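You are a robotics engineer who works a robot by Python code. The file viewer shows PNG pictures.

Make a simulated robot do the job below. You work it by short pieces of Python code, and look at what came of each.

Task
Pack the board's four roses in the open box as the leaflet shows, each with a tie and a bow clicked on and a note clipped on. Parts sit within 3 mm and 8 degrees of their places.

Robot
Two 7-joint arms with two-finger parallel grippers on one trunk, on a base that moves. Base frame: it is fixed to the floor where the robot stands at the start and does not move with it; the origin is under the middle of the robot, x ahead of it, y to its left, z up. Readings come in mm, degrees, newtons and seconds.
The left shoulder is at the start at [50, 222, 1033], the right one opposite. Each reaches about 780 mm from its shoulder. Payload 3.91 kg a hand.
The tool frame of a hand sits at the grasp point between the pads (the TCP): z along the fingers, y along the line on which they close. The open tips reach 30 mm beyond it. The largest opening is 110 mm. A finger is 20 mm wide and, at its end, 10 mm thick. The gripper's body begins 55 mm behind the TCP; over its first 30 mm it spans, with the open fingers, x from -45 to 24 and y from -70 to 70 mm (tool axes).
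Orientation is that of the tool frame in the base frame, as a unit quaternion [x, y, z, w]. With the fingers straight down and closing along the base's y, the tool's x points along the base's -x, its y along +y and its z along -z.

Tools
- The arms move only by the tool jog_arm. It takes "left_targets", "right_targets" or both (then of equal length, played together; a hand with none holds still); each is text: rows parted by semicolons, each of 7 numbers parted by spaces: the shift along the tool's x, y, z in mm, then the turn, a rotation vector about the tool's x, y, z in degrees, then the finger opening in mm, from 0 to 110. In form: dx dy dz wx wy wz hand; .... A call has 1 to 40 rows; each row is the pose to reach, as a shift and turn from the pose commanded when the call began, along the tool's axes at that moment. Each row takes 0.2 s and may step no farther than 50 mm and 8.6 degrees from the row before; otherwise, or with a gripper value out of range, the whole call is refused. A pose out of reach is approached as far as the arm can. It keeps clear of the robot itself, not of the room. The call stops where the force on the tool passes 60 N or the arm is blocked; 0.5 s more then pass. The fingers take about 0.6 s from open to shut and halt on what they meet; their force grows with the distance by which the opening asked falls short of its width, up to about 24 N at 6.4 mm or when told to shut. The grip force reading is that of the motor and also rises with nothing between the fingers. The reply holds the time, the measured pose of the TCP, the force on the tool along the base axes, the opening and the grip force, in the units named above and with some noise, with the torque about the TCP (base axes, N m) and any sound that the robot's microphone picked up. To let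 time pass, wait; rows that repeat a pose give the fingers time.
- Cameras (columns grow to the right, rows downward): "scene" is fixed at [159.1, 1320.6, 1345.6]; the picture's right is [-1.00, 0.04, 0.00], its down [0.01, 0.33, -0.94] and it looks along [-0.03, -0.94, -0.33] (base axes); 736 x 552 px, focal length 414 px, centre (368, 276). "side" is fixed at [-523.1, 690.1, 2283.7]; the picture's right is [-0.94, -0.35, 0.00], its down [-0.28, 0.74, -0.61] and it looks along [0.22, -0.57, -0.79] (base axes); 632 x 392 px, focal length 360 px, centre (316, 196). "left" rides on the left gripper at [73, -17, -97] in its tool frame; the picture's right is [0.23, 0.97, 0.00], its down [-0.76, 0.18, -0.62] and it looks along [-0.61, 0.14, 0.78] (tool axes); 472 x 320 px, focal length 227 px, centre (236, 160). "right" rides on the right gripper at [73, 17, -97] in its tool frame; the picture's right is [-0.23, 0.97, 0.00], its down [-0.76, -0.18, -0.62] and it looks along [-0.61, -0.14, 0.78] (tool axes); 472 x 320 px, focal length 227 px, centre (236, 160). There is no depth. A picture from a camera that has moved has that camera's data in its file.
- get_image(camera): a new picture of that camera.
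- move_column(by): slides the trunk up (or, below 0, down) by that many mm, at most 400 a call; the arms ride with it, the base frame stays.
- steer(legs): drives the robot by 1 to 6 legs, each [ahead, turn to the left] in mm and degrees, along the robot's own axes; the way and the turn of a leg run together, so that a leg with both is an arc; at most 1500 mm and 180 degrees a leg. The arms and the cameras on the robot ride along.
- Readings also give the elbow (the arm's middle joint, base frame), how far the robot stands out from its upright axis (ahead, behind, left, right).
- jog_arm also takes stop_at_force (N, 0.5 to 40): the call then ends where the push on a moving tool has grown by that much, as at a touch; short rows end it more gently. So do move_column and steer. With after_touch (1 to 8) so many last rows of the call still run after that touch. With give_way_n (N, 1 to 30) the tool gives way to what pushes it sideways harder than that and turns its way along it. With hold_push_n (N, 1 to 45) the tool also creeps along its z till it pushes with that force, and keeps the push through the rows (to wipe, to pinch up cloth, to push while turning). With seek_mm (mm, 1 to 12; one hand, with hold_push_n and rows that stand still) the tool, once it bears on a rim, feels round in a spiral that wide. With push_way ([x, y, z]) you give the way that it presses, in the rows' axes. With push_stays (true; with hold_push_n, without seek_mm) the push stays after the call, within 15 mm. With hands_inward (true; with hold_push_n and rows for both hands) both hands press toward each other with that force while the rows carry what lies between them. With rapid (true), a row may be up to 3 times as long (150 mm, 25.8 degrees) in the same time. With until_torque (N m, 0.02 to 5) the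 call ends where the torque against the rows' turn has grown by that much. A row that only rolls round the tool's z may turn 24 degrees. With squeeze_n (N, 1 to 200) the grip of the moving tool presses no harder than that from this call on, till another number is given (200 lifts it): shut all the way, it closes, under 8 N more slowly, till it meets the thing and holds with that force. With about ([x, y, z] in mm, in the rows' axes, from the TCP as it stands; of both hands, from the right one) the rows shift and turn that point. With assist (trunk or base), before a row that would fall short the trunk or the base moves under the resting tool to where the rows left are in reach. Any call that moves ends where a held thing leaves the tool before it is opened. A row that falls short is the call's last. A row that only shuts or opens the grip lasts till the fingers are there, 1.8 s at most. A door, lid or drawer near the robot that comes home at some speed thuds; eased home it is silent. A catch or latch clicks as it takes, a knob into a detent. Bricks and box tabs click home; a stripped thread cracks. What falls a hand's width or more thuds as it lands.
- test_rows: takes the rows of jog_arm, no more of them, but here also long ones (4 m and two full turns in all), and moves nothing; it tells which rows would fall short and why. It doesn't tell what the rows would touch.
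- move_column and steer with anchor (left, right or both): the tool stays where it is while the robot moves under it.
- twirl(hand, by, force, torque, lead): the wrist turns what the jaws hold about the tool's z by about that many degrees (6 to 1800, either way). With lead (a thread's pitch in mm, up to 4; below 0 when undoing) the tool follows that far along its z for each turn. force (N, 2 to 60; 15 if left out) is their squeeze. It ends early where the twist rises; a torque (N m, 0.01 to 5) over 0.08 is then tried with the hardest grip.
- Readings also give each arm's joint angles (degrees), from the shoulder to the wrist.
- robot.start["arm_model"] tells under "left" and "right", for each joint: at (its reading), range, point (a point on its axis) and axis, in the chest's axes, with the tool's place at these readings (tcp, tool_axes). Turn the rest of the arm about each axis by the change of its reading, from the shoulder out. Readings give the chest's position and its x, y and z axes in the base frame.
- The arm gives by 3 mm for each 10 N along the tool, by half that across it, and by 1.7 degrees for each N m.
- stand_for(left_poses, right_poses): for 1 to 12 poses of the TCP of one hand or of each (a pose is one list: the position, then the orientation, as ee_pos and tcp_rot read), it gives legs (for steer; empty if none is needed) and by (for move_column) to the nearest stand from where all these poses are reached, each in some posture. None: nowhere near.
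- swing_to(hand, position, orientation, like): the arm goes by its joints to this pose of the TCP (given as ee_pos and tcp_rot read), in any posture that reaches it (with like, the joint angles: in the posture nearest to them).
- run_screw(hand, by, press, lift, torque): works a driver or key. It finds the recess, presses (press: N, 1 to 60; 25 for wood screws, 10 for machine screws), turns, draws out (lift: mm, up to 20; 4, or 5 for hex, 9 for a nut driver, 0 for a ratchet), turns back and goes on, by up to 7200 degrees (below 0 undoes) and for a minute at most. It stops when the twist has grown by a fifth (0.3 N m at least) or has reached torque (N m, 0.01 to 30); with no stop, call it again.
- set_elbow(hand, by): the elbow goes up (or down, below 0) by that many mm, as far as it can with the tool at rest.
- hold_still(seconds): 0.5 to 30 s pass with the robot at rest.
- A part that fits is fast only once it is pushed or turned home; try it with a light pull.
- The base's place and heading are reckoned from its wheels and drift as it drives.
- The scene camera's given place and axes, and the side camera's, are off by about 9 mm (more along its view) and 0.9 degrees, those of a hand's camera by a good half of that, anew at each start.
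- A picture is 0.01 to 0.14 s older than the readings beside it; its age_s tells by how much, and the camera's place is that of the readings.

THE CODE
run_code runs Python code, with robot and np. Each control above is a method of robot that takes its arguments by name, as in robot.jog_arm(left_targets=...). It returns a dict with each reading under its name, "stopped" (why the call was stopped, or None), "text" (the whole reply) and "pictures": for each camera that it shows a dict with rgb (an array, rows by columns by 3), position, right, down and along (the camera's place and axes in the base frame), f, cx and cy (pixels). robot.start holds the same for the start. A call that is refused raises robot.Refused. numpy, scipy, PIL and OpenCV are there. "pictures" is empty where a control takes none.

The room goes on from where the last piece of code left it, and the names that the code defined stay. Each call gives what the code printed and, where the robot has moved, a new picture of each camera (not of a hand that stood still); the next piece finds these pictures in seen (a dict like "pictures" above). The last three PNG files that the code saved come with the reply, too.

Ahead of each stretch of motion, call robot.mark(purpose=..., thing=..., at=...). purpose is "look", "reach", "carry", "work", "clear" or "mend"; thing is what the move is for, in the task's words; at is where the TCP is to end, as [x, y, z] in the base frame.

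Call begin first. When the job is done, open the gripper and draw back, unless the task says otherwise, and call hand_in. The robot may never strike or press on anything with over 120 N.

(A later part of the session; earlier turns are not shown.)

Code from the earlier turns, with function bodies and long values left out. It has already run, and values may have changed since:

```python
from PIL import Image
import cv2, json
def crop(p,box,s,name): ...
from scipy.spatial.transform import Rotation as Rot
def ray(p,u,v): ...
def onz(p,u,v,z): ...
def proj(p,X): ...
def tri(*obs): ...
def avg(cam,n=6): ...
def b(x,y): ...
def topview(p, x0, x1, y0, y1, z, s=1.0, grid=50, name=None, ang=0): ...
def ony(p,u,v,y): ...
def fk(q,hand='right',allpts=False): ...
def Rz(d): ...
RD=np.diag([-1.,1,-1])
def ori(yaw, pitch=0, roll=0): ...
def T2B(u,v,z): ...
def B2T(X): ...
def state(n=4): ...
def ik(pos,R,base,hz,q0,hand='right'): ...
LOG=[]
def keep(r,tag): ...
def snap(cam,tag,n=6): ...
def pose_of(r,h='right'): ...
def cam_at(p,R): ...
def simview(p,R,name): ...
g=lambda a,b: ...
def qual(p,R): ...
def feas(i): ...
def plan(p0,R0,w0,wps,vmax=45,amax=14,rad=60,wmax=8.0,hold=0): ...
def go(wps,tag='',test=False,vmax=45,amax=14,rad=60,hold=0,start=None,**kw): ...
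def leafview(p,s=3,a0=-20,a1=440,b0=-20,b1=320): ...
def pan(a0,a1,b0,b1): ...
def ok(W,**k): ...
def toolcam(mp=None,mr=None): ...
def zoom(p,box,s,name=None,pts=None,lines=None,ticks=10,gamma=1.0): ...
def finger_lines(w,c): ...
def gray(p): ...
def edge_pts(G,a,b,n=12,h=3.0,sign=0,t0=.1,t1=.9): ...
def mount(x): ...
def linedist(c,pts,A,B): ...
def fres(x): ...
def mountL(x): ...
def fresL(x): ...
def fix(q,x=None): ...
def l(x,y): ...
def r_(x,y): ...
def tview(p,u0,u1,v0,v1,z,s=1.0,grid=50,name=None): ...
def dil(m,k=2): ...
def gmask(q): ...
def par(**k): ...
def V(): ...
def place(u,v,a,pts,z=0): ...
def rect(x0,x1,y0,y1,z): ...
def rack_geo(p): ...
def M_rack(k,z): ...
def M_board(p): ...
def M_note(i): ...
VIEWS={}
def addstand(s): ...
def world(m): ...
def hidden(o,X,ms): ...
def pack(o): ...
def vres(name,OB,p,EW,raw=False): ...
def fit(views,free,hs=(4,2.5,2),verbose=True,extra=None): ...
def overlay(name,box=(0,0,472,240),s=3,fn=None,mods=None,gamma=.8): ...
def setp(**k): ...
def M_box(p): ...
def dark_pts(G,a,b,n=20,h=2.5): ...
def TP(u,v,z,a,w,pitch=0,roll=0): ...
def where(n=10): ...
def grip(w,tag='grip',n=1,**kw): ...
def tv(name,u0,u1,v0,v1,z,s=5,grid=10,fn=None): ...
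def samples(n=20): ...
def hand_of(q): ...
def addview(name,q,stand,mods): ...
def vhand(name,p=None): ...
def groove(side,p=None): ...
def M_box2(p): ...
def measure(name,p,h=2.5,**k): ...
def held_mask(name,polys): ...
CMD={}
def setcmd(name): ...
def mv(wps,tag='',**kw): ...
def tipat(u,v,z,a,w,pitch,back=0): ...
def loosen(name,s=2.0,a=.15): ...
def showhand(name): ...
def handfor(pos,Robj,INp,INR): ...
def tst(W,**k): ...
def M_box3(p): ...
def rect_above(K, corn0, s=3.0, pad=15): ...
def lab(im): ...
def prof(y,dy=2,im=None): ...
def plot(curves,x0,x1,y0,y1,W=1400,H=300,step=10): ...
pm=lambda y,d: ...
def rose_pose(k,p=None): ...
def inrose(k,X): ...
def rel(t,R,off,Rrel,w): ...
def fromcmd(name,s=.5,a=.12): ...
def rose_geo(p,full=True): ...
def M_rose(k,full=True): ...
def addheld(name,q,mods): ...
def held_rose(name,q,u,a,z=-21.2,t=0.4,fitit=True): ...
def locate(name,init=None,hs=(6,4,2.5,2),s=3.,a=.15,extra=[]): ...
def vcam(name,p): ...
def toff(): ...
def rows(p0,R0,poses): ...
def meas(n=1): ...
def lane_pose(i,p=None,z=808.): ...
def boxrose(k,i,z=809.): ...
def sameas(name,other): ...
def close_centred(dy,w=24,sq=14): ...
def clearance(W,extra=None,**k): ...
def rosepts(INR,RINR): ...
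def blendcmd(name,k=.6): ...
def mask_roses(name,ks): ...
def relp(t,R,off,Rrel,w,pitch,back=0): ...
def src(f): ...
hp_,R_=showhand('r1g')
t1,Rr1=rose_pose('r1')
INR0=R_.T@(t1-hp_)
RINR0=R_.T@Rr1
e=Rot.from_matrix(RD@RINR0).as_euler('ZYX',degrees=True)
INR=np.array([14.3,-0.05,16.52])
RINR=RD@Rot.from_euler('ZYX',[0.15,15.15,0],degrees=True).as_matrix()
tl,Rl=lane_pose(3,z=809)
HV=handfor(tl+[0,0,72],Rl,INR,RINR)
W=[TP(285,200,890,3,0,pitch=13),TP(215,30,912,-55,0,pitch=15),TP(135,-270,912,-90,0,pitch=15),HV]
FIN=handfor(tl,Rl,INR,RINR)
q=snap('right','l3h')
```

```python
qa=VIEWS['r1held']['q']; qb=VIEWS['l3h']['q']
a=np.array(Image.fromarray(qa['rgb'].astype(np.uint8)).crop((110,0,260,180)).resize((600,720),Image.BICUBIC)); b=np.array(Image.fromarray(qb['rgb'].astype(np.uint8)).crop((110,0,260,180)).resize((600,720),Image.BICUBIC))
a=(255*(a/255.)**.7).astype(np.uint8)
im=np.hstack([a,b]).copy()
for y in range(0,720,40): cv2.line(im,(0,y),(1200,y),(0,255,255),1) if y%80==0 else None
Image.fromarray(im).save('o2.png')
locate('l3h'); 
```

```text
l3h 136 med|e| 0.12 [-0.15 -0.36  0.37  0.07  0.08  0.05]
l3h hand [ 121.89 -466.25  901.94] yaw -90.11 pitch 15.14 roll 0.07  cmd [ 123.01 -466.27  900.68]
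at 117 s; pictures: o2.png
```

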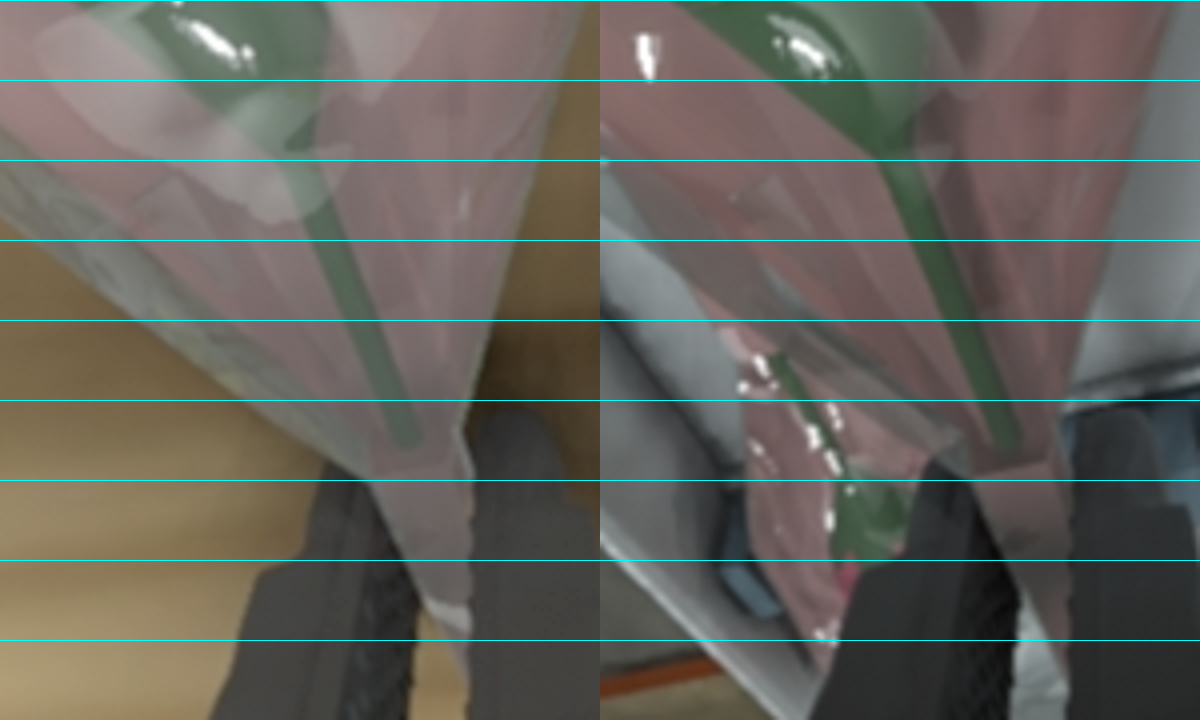

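```python
blendcmd('l3h')
M_=handfor(tl+[0,0,17],Rl,INR,RINR)
r=mv([M_],'lower',vmax=25,amax=10)
q=snap('right','l3m'); addview('l3m',q,'s3',['box','G','J']); held_mask('l3m',[[(45,0),(256,0),(232,105),(232,215),(205,215),(195,120)]]); mask_roses('l3m',['q1','q2','q4'])
locate('l3m'); hp_,R_=vhand('l3m'); print('rose at',hp_+R_@INR,Rot.from_matrix(R_@RINR).as_euler('ZYX',degrees=True),'target',tl)
overlay('l3m',(0,0,472,240),3,fn='o1.png',mods=['box','G','J','q1F','q2F','q4F'])
```

```text
lower | stopped: None | t 118.2
  R [592.9, -376.1, 844.9] [0.644, 0.754, -0.085, 0.102] F [0.0, -0.3, -0.4] T [-0.02, -0.01, 0.0] w 11.0 g 13.3 q [85.1, 124.7, -99.8, 112.6, -107.3, 81.6, -67.6]
   ["right joints allow a turn about the tool's z of: [260.0, -100.0]", 'stops so far: 1']
   at u,v,z [ 122.51 -465.72  844.54] yaw -90.21 pitch 15.19 roll 0.08

  l3m 84 med|e| 0.16 [ 0.2   0.14 -0.1   0.07  0.07  0.03]
l3m hand [ 122.73 -465.62  844.44] yaw -90.17 pitch 15.11 roll 0.01  cmd [ 123.01 -466.27  845.68]
rose at [ 122.71 -456.12  824.77] [-90.02   0.04  -0.03] target [ 123.02 -456.79  809.  ]
at 118 s; pictures: scene, right, side, o1.png
```

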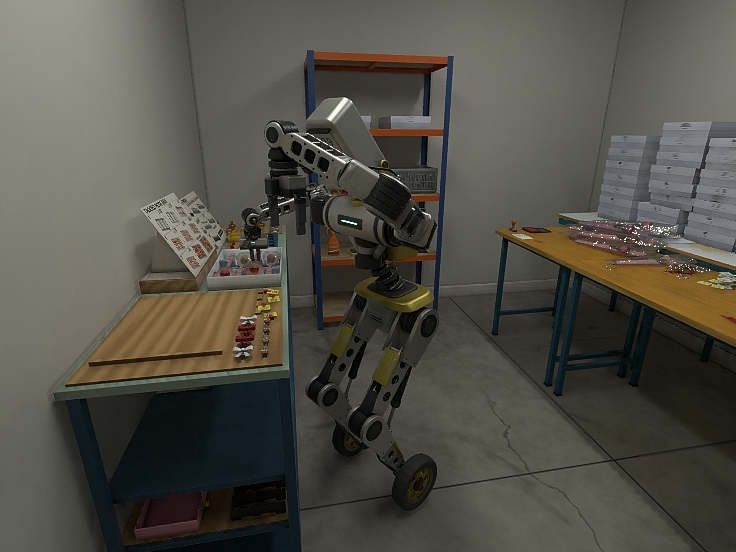

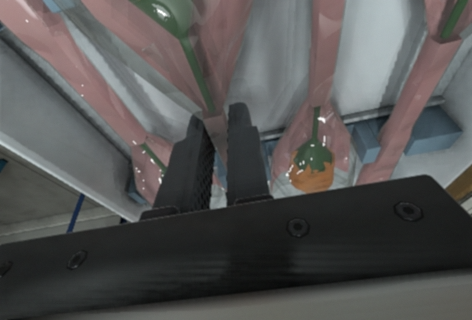

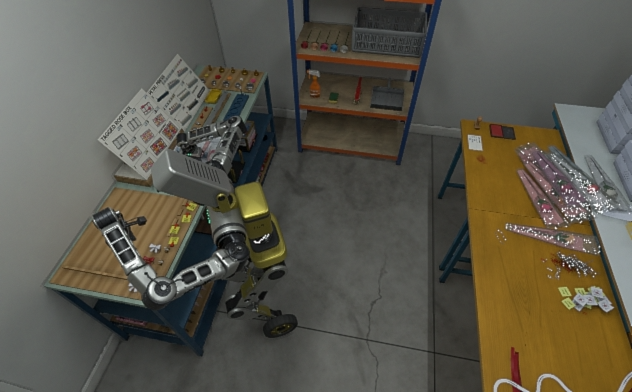

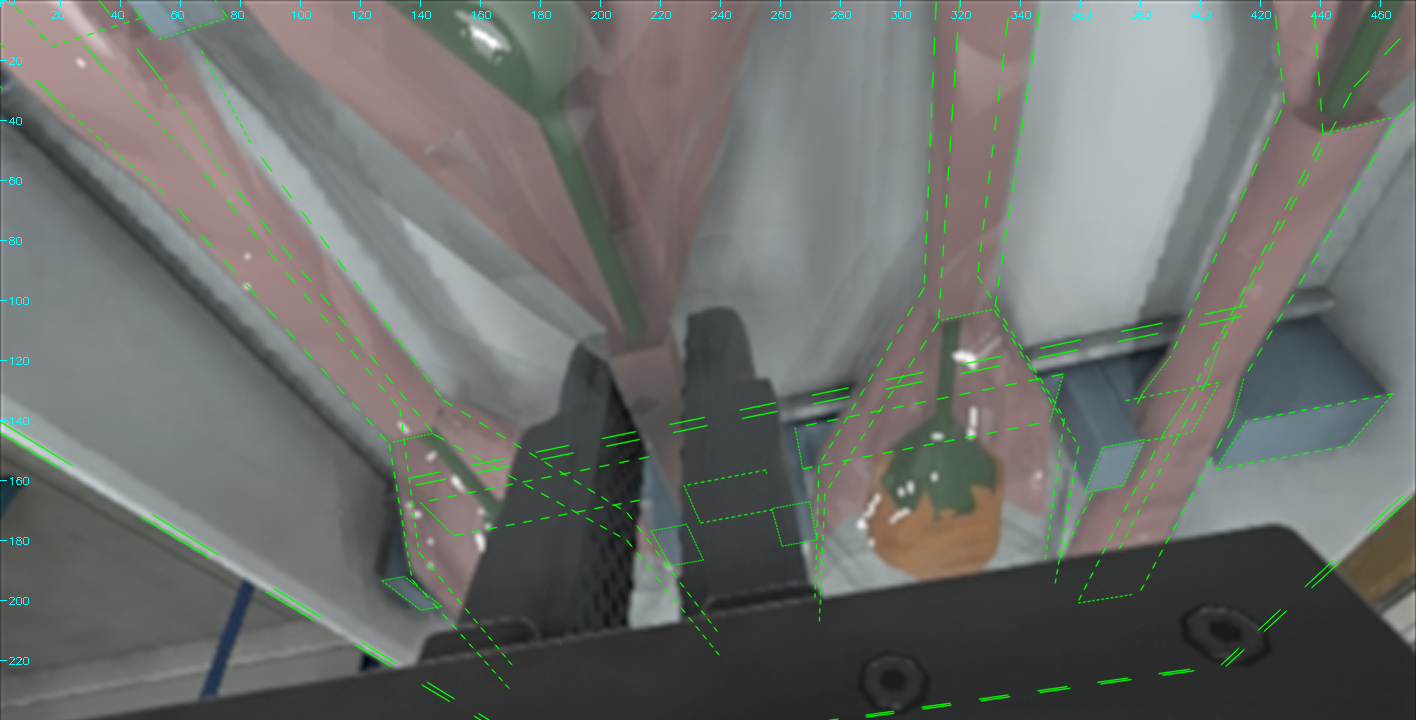

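```python
blendcmd('l3m',0.9)
F_=handfor(tl+[-0.2,0,-0.6],Rl,INR,RINR)
r=mv([F_],'set',vmax=5,amax=5,stop_at_force=2)
q=snap('right','l3s'); addview('l3s',q,'s3',['box','G','J']); held_mask('l3s',[[(45,0),(256,0),(232,105),(232,215),(205,215),(195,120)]]); mask_roses('l3s',['q1','q2','q4'])
locate('l3s'); hp_,R_=vhand('l3s'); print('rose at',hp_+R_@INR,Rot.from_matrix(R_@RINR).as_euler('ZYX',degrees=True),'target',tl)
overlay('l3s',(0,0,472,240),3,fn='o1.png',mods=['box','G','J','q1F','q2F','q4F'])
```

```text
set | stopped: None | t 119.5
  R [595.0, -377.8, 828.8] [0.644, 0.754, -0.085, 0.102] F [-0.5, 1.1, 0.0] T [0.01, 0.03, -0.01] w 11.0 g 13.5 q [84.6, 123.6, -102.7, 111.6, -108.2, 78.4, -66.7]
   ["right joints allow a turn about the tool's z of: [260.0, -110.0]", 'stops so far: 1']
   at u,v,z [ 123.91 -467.58  828.65] yaw -90.17 pitch 15.20 roll 0.09

  l3s 66 med|e| 0.17 [-0.41  1.14 -0.56  0.12  0.06 -0.01]
l3s hand [ 123.69 -466.4   828.09] yaw -90.17 pitch 15.06 roll 0.04  cmd [ 122.81 -466.27  828.08]
rose at [ 123.68 -456.88  808.42] [-90.02   0.09   0.  ] target [ 123.02 -456.79  809.  ]
at 120 s; pictures: scene, right, side, o1.png
```

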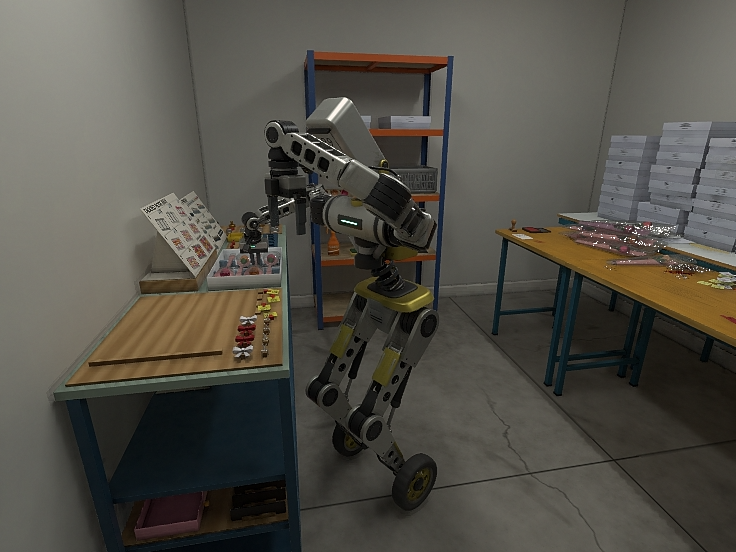

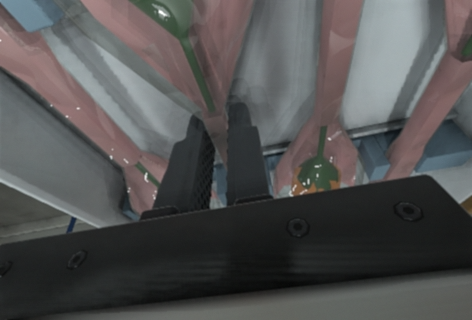

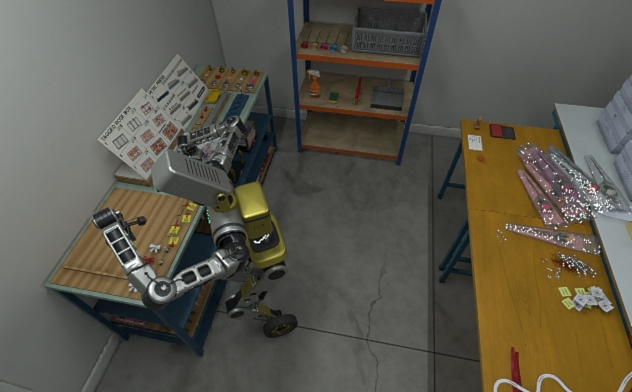

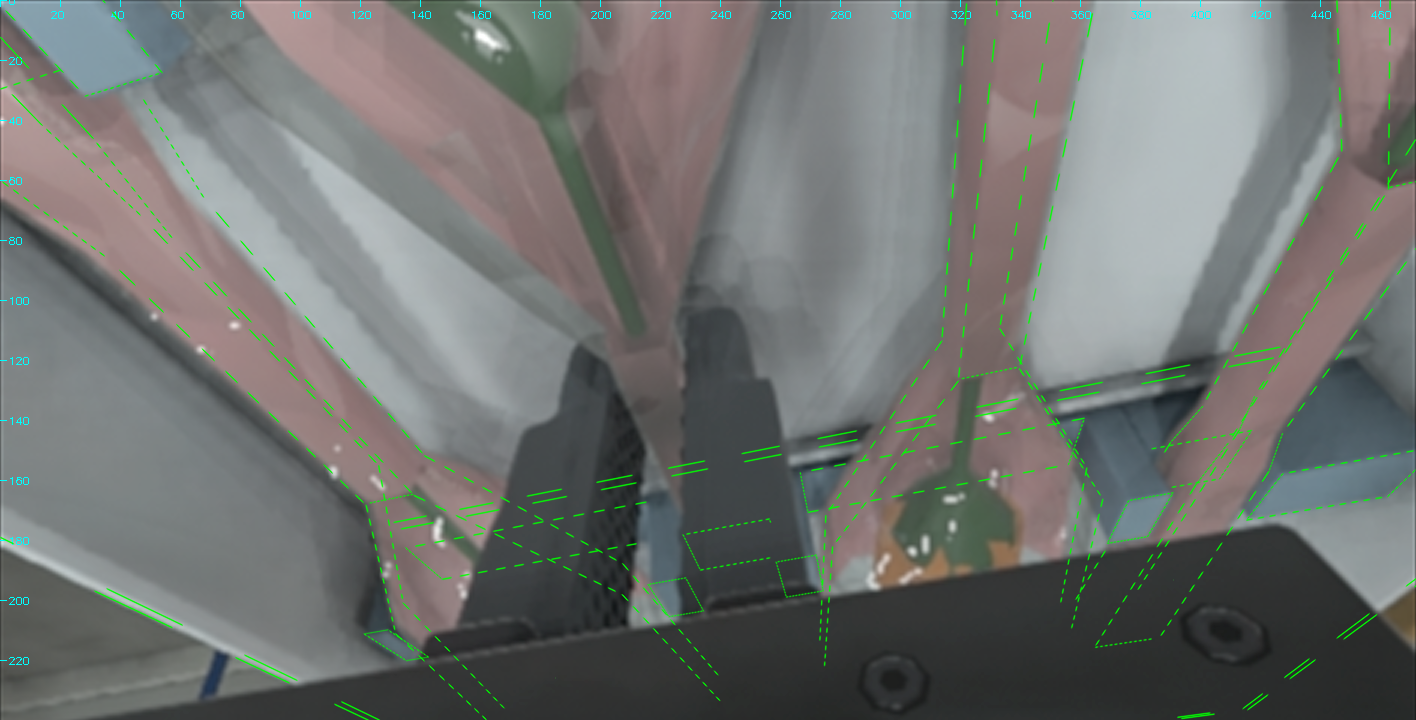

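```python
robot.mark(purpose='clear',thing='second orange rose',at=[float(x) for x in CMD['p']+[0,0,70]])
r=grip(25,'open')
q=snap('right','l3o'); addview('l3o',q,'s3',['box','G','J']); sameas('l3o','l3s'); boxrose('q3',3)
overlay('l3o',(100,0,340,240),4,fn='o1.png',mods=['box','G','J','q3F'])
print([ (i,q_['tag'],q_['cam']) for i,q_ in enumerate(LOG)])
```

```text
open | stopped: None | t 120.1
  R [595.0, -377.9, 828.8] [0.644, 0.754, -0.085, 0.102] F [-0.1, -0.8, 1.0] T [-0.02, -0.02, 0.02] w 25.1 g 0.1 q [84.6, 123.6, -102.7, 111.6, -108.2, 78.4, -66.7]
[(0, 'start', 'left'), (1, 'start', 'right'), (2, 's1', 'left'), (3, 's1', 'right'), (4, 's2', 'right'), (5, 's2', 'left'), (6, 'leaf1', 'right'), (7, 'leaf2', 'right'), (8, 'box1', 'right'), (9, 'rackA1', 'right'), (10, 'rackA2', 'right'), (11, 'rackA3', 'right'), (12, 'rackA4', 'right'), (13, 'hoverG1', 'right'), (14, 'setG1', 'right'), (15, 'rackB1', 'right'), (16, 'rackB2', 'right'), (17, 'rackB3', 'right'), (18, 'hoverG2', 'right'), (19, 'setG2', 'right'), (20, 'r2h', 'right'), (21, 'r2g', 'right'), (22, 'r2held', 'right'), (23, 's3a', 'right'), (24, 'l4h', 'right'), (25, 'l4m', 'right'), (26, 'l4s', 'right'), (27, 'l4o', 'right'), (28, 'r3h', 'right'), (29, 'r3g', 'right'), (30, 'r3held', 'right'), (31, 'l1h', 'right'), (32, 'l1m', 'right'), (33, 'l1s', 'right'), (34, 'l1o', 'right'), (35, 'r4h', 'right'), (36, 'r4g', 'right'), (37, 'r4held', 'right'), (38, 'l2h', 'right'), (39, 'l2m', 'right'), (40, 'l2s', 'right'), (41, 'l2o', 'right'), (42, 'r1h', 'right'), (43, 'r1g', 'right'), (44, 'r1held', 'right'), (45, 'l3h', 'right'), (46, 'l3m', 'right'), (47, 'l3s', 'right'), (48, 'l3o', 'right')]
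at 120 s; pictures: scene, right, side, o1.png
```

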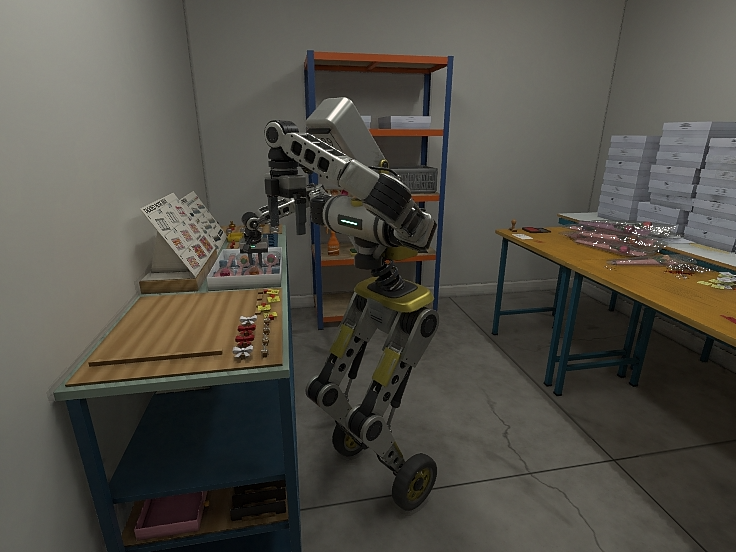

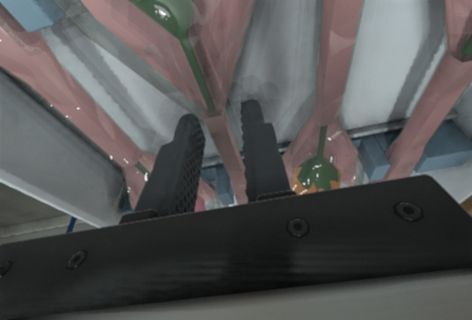

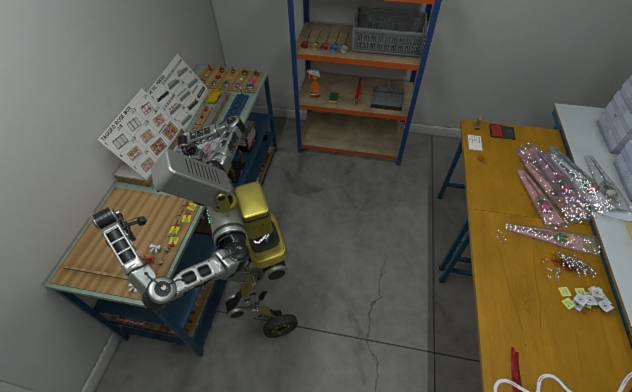

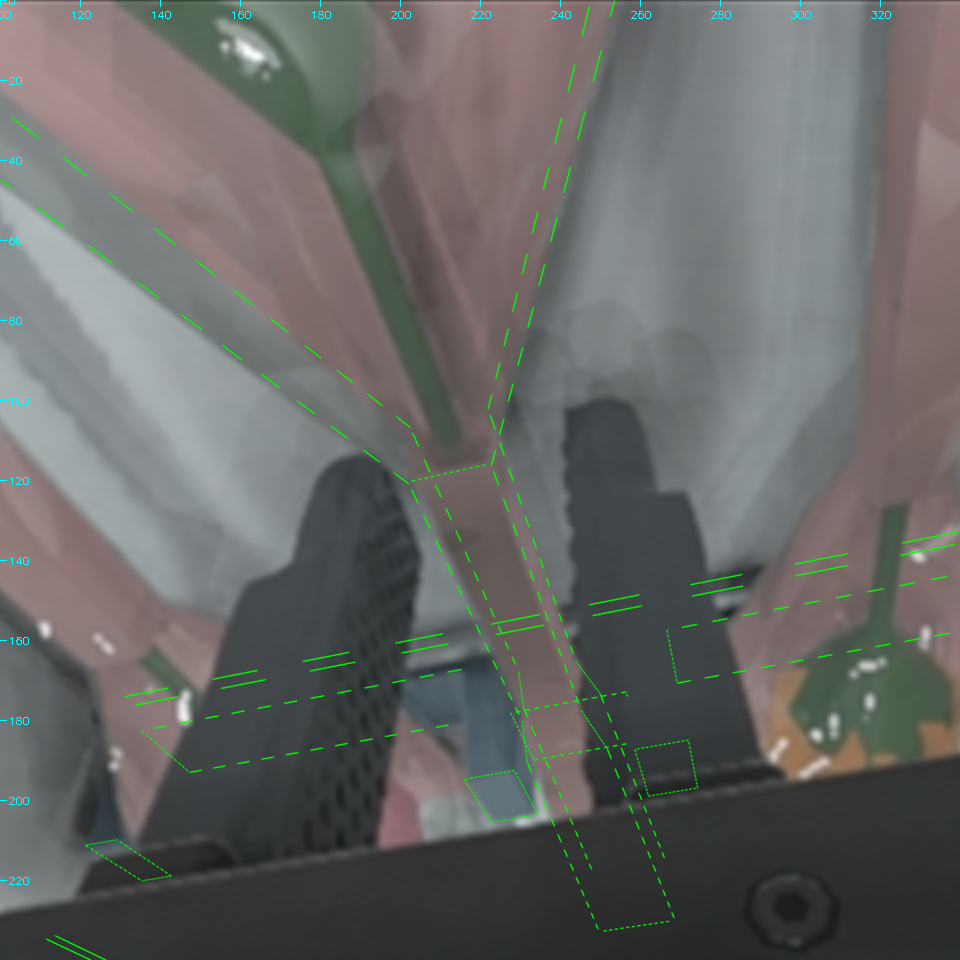

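```python
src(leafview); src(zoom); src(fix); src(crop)
for i in (6,7):
    Image.fromarray(LOG[i]['rgb'].astype(np.uint8)).resize((1416,960),Image.BICUBIC).save('leaf%d.png'%i)
```

```text
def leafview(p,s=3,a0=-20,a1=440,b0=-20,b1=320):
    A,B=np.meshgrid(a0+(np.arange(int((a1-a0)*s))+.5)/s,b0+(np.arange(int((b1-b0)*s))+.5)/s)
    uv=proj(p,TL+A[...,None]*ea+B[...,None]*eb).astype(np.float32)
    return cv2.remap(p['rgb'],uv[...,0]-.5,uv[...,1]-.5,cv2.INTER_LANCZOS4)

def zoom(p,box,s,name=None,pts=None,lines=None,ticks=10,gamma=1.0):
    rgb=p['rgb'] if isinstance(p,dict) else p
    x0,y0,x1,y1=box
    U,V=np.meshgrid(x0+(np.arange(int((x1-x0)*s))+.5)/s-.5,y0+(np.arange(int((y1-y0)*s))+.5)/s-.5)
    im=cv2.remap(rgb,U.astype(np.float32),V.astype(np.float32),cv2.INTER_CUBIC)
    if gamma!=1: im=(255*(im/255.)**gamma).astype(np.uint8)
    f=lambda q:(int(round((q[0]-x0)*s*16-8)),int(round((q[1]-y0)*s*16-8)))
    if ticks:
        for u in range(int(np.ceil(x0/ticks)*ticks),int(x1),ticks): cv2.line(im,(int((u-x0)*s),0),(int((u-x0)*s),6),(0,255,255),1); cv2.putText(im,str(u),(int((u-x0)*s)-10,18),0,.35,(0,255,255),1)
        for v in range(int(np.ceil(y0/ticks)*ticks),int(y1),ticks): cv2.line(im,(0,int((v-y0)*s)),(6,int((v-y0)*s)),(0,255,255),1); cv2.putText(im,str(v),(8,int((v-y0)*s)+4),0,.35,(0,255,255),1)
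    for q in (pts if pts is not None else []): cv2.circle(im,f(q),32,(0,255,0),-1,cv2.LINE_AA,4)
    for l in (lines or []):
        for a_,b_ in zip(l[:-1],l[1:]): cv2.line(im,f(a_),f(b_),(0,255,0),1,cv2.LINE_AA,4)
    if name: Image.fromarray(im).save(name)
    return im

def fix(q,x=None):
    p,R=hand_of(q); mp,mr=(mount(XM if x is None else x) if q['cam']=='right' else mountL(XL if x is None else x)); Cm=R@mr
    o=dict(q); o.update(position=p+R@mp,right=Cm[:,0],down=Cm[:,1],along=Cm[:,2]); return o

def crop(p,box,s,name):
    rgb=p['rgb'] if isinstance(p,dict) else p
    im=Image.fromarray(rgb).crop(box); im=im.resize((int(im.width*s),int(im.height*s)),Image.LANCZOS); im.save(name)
at 120 s; pictures: leaf6.png, leaf7.png
```

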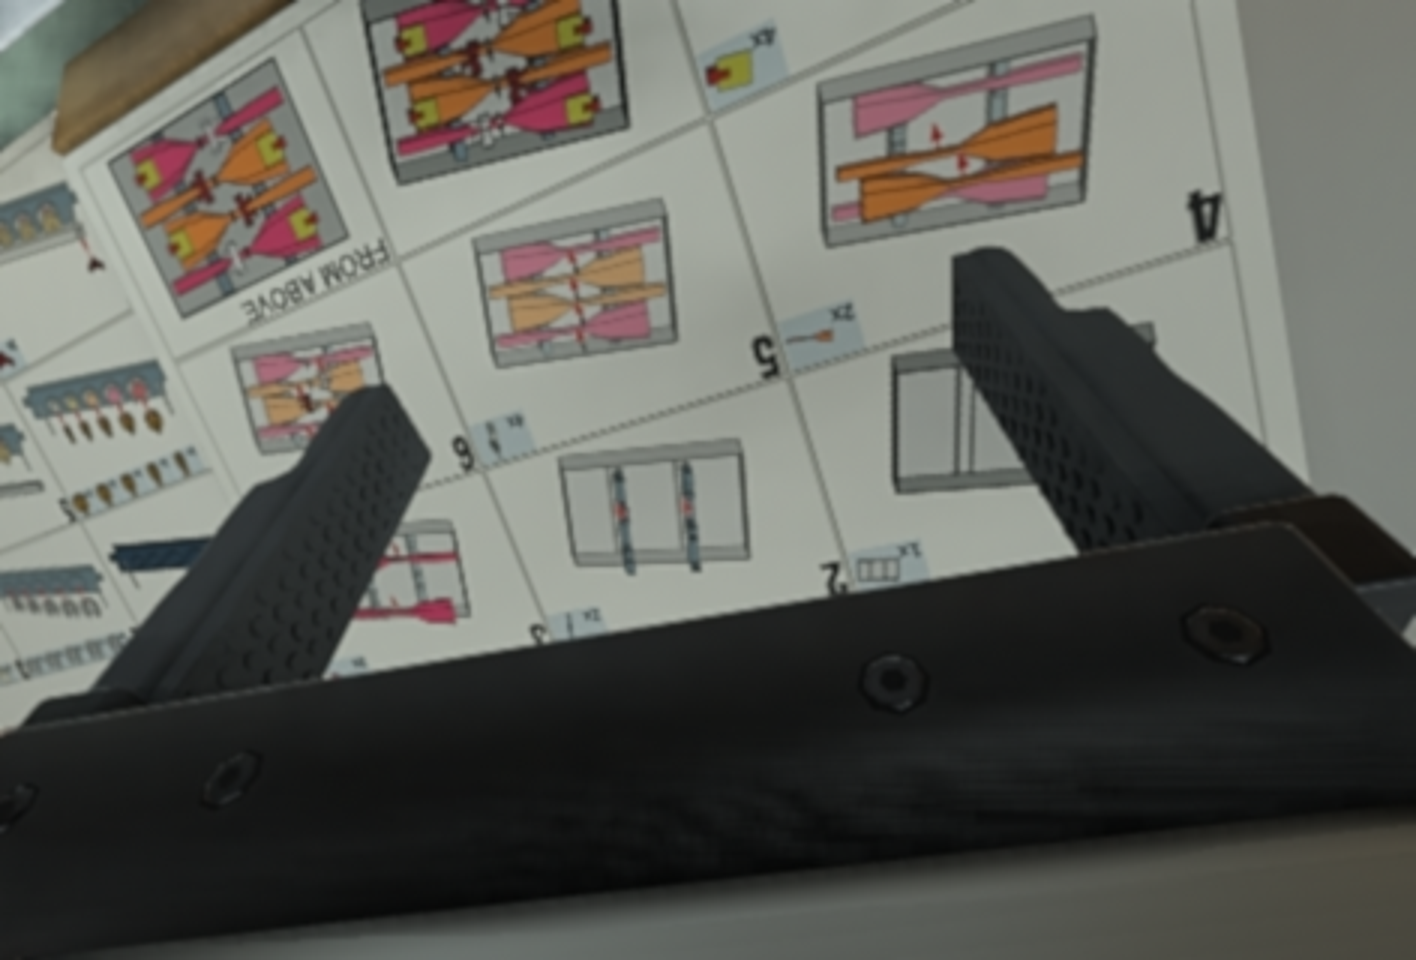

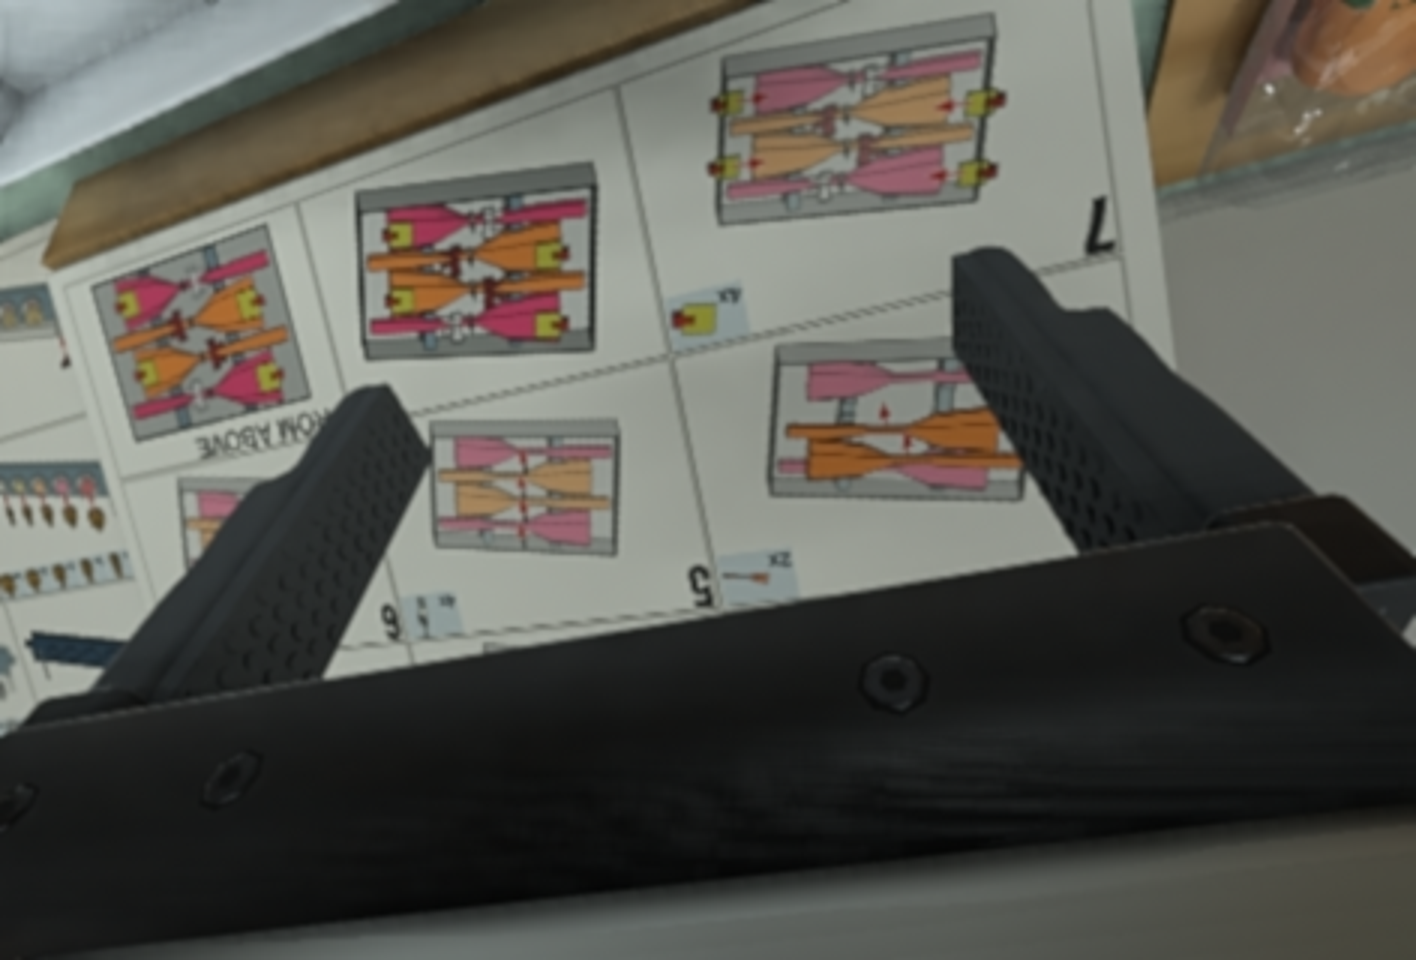

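```python
p=V()
for nm,X in [('tie0',(51,76,798)),('tie1',(51,143,798)),('tie2',(51,208,798)),('tie3',(51,275,798)),('bow0',(111,80,800)),('bow1',(111,147,800)),('bow2',(111,213,800)),('bow3',(111,280,800))]:
    X=np.array(X,float); o=[]
    for n in VIEWS:
        if VIEWS[n]['stand']=='tool': continue
        c=vcam(n,p); d=(X-c['position'])@c['along']
        if d<20: continue
        uv=proj(c,X[None])[0]
        if 3<uv[0]<469 and 3<uv[1]<317 and not VIEWS[n]['mask'][int(uv[1]),int(uv[0])]: o.append((round(d),n,uv.round(0).tolist(),c['position'].round(0).tolist()))
    print(nm,sorted(o)[:5])
```

```text
tie0 [(381, 'R0', [450.0, 37.0], [-159.0, -232.0, 1219.0]), (395, 'L0', [250.0, 81.0], [-85.0, 40.0, 1192.0]), (399, 'R2', [258.0, 14.0], [29.0, 12.0, 1269.0])]
tie1 [(398, 'L0', [288.0, 84.0], [-85.0, 40.0, 1192.0]), (419, 'R2', [289.0, 34.0], [29.0, 12.0, 1269.0])]
tie2 [(396, 'L2', [138.0, 36.0], [-132.0, 244.0, 1242.0]), (401, 'L0', [324.0, 87.0], [-85.0, 40.0, 1192.0]), (439, 'R2', [316.0, 52.0], [29.0, 12.0, 1269.0])]
tie3 [(405, 'L0', [361.0, 89.0], [-85.0, 40.0, 1192.0]), (430, 'L2', [166.0, 69.0], [-132.0, 244.0, 1242.0]), (459, 'R2', [342.0, 68.0], [29.0, 12.0, 1269.0])]
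bow0 [(391, 'L1', [330.0, 32.0], [13.0, -69.0, 1242.0]), (413, 'R0', [447.0, 71.0], [-159.0, -232.0, 1219.0]), (431, 'L0', [249.0, 113.0], [-85.0, 40.0, 1192.0]), (431, 'R2', [243.0, 48.0], [29.0, 12.0, 1269.0])]
bow1 [(384, 'L1', [371.0, 24.0], [13.0, -69.0, 1242.0]), (385, 'L2', [85.0, 27.0], [-132.0, 244.0, 1242.0]), (434, 'L0', [284.0, 115.0], [-85.0, 40.0, 1192.0]), (451, 'R2', [273.0, 65.0], [29.0, 12.0, 1269.0])]
bow2 [(377, 'L1', [413.0, 16.0], [13.0, -69.0, 1242.0]), (418, 'L2', [118.0, 60.0], [-132.0, 244.0, 1242.0]), (437, 'L0', [317.0, 118.0], [-85.0, 40.0, 1192.0]), (472, 'R2', [299.0, 81.0], [29.0, 12.0, 1269.0])]
bow3 [(369, 'L1', [457.0, 8.0], [13.0, -69.0, 1242.0]), (441, 'L0', [351.0, 120.0], [-85.0, 40.0, 1192.0]), (452, 'L2', [146.0, 89.0], [-132.0, 244.0, 1242.0])]
at 120 s; pictures: none, as the robot has not moved
```

```python
qs=avg('scene',10); zoom(qs,(225,300,290,370),12,'o1.png',ticks=10,gamma=.8)
ql=avg('left',8); zoom(ql,(0,0,472,320),2,'o2.png',ticks=20,gamma=.8)
zoom(VIEWS['L0']['q'],(225,60,385,140),8,'o3.png',gamma=.8)
```

```text
at 120 s; pictures: o1.png, o2.png, o3.png
```

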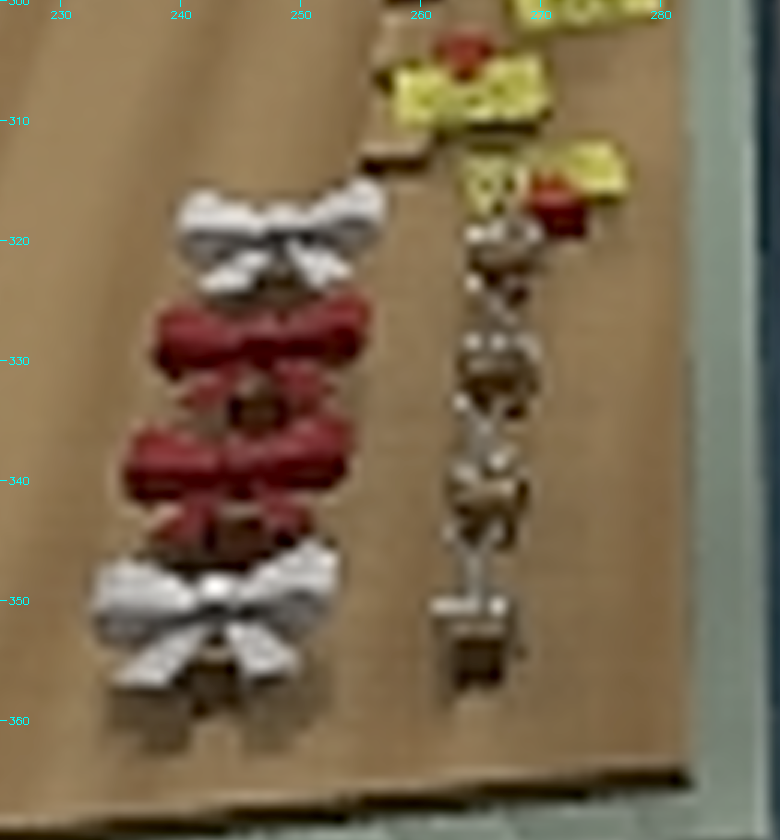

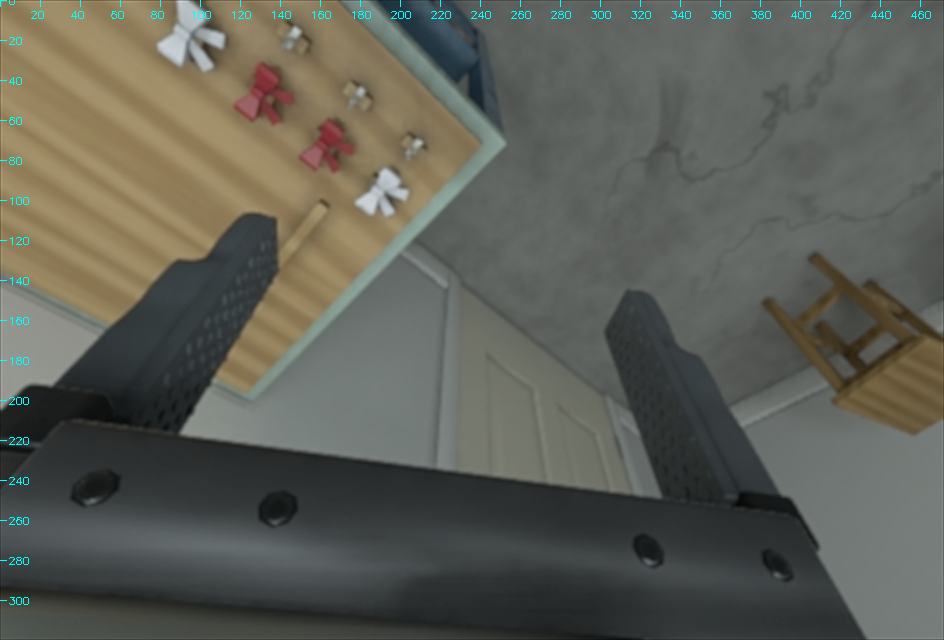

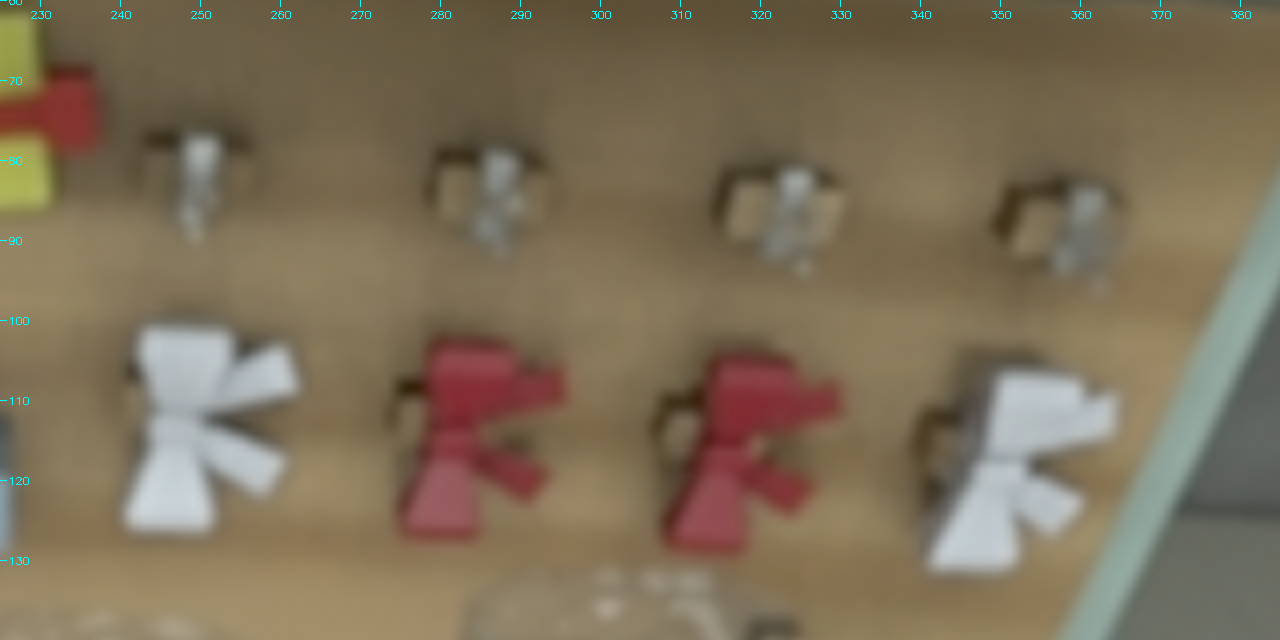

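```python
CMD['p'],CMD['R']=T2B(*vhand('l3s')[0]),CMD['R']
W=[TP(123.5,-458,898,-90,30,pitch=13),TP(150,-200,915,-90,36,pitch=3),TP(60,60,900,-90,40),TP(51,76,860,-90,40)]
print(clearance(W)); 
if tst(W):
    robot.mark(purpose='reach',thing='first tie',at=[float(x) for x in T2B(51,76,822)])
    r=mv(W,'to tie0')
    q=snap('right','t0h',10); addview('t0h',q,'s3',['board']); zoom(q,(140,40,360,180),6,'o1.png',gamma=.8)
```

```text
134.66344602645125
18 every row is in reach
to tie0 | stopped: None | t 124.1
  R [434.6, 146.2, 858.0] [0.646, 0.764, 0.001, 0.002] F [0.2, -0.1, 0.1] T [-0.02, -0.02, 0.0] w 39.5 g 0.0 q [84.1, 35.6, -91.2, 118.2, -96.5, 88.3, 23.7]
   ["right joints allow a turn about the tool's z of: [150.0, -190.0]", 'stops so far: 1']
   at u,v,z [ 49.53  75.88 858.53] yaw -89.67 pitch 0.10 roll 0.14
at 124 s; pictures: scene, right, side, o1.png
```

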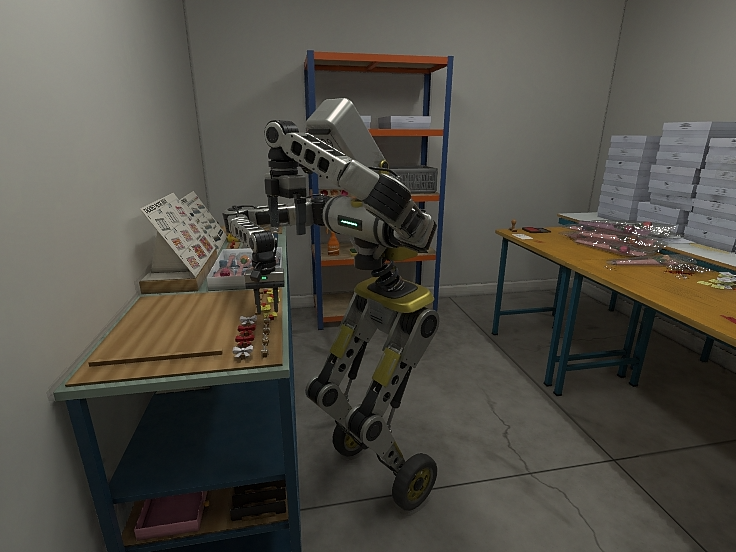

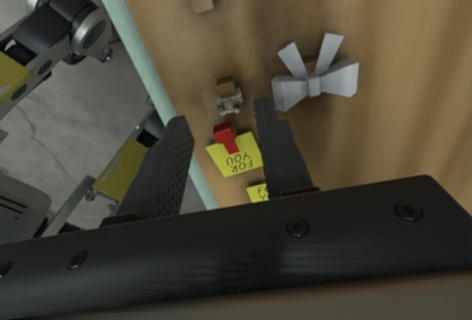

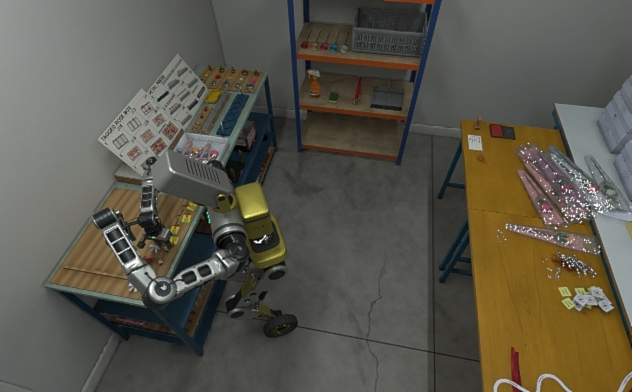

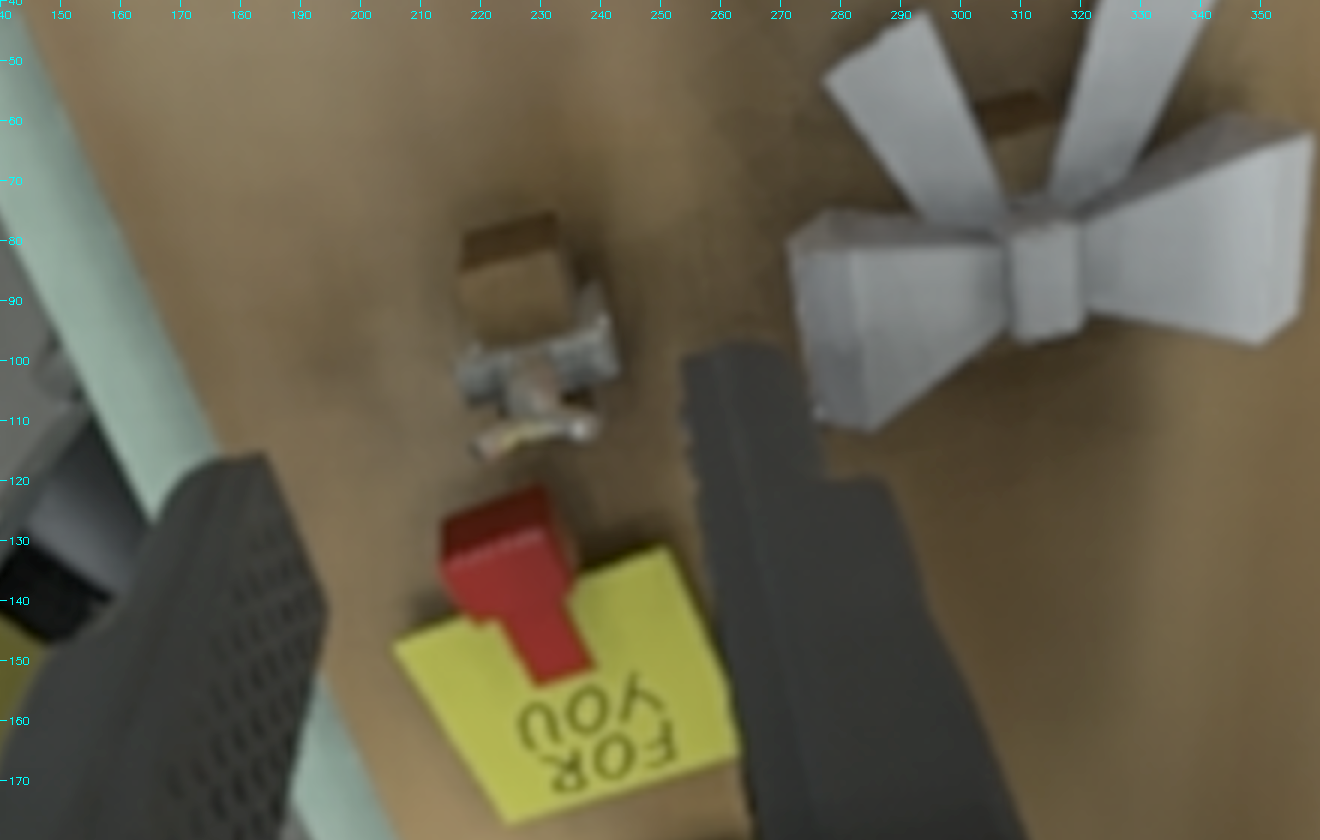

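```python
fit(['t0h'],['t0h_.']); showhand('t0h')
q=snap('right','t0h2',24)
zoom(q,(205,68,255,124),16,'o1.png',gamma=.8,ticks=5)
c=vcam('t0h',V()); print(c['position'])
im=tv('t0h',25,80,50,105,797,s=14,grid=5,fn='o2.png')
```

```text
t0h 42 med|e| 0.12 [ 0.46  0.08 -0.18 -0.   -0.02 -0.01]
t0h hand [ 50.    75.89 858.35] yaw -89.68 pitch 0.10 roll 0.16  cmd [ 51.  76. 860.]
[ 70.9  139.01 947.06]
at 124 s; pictures: o1.png, o2.png
```

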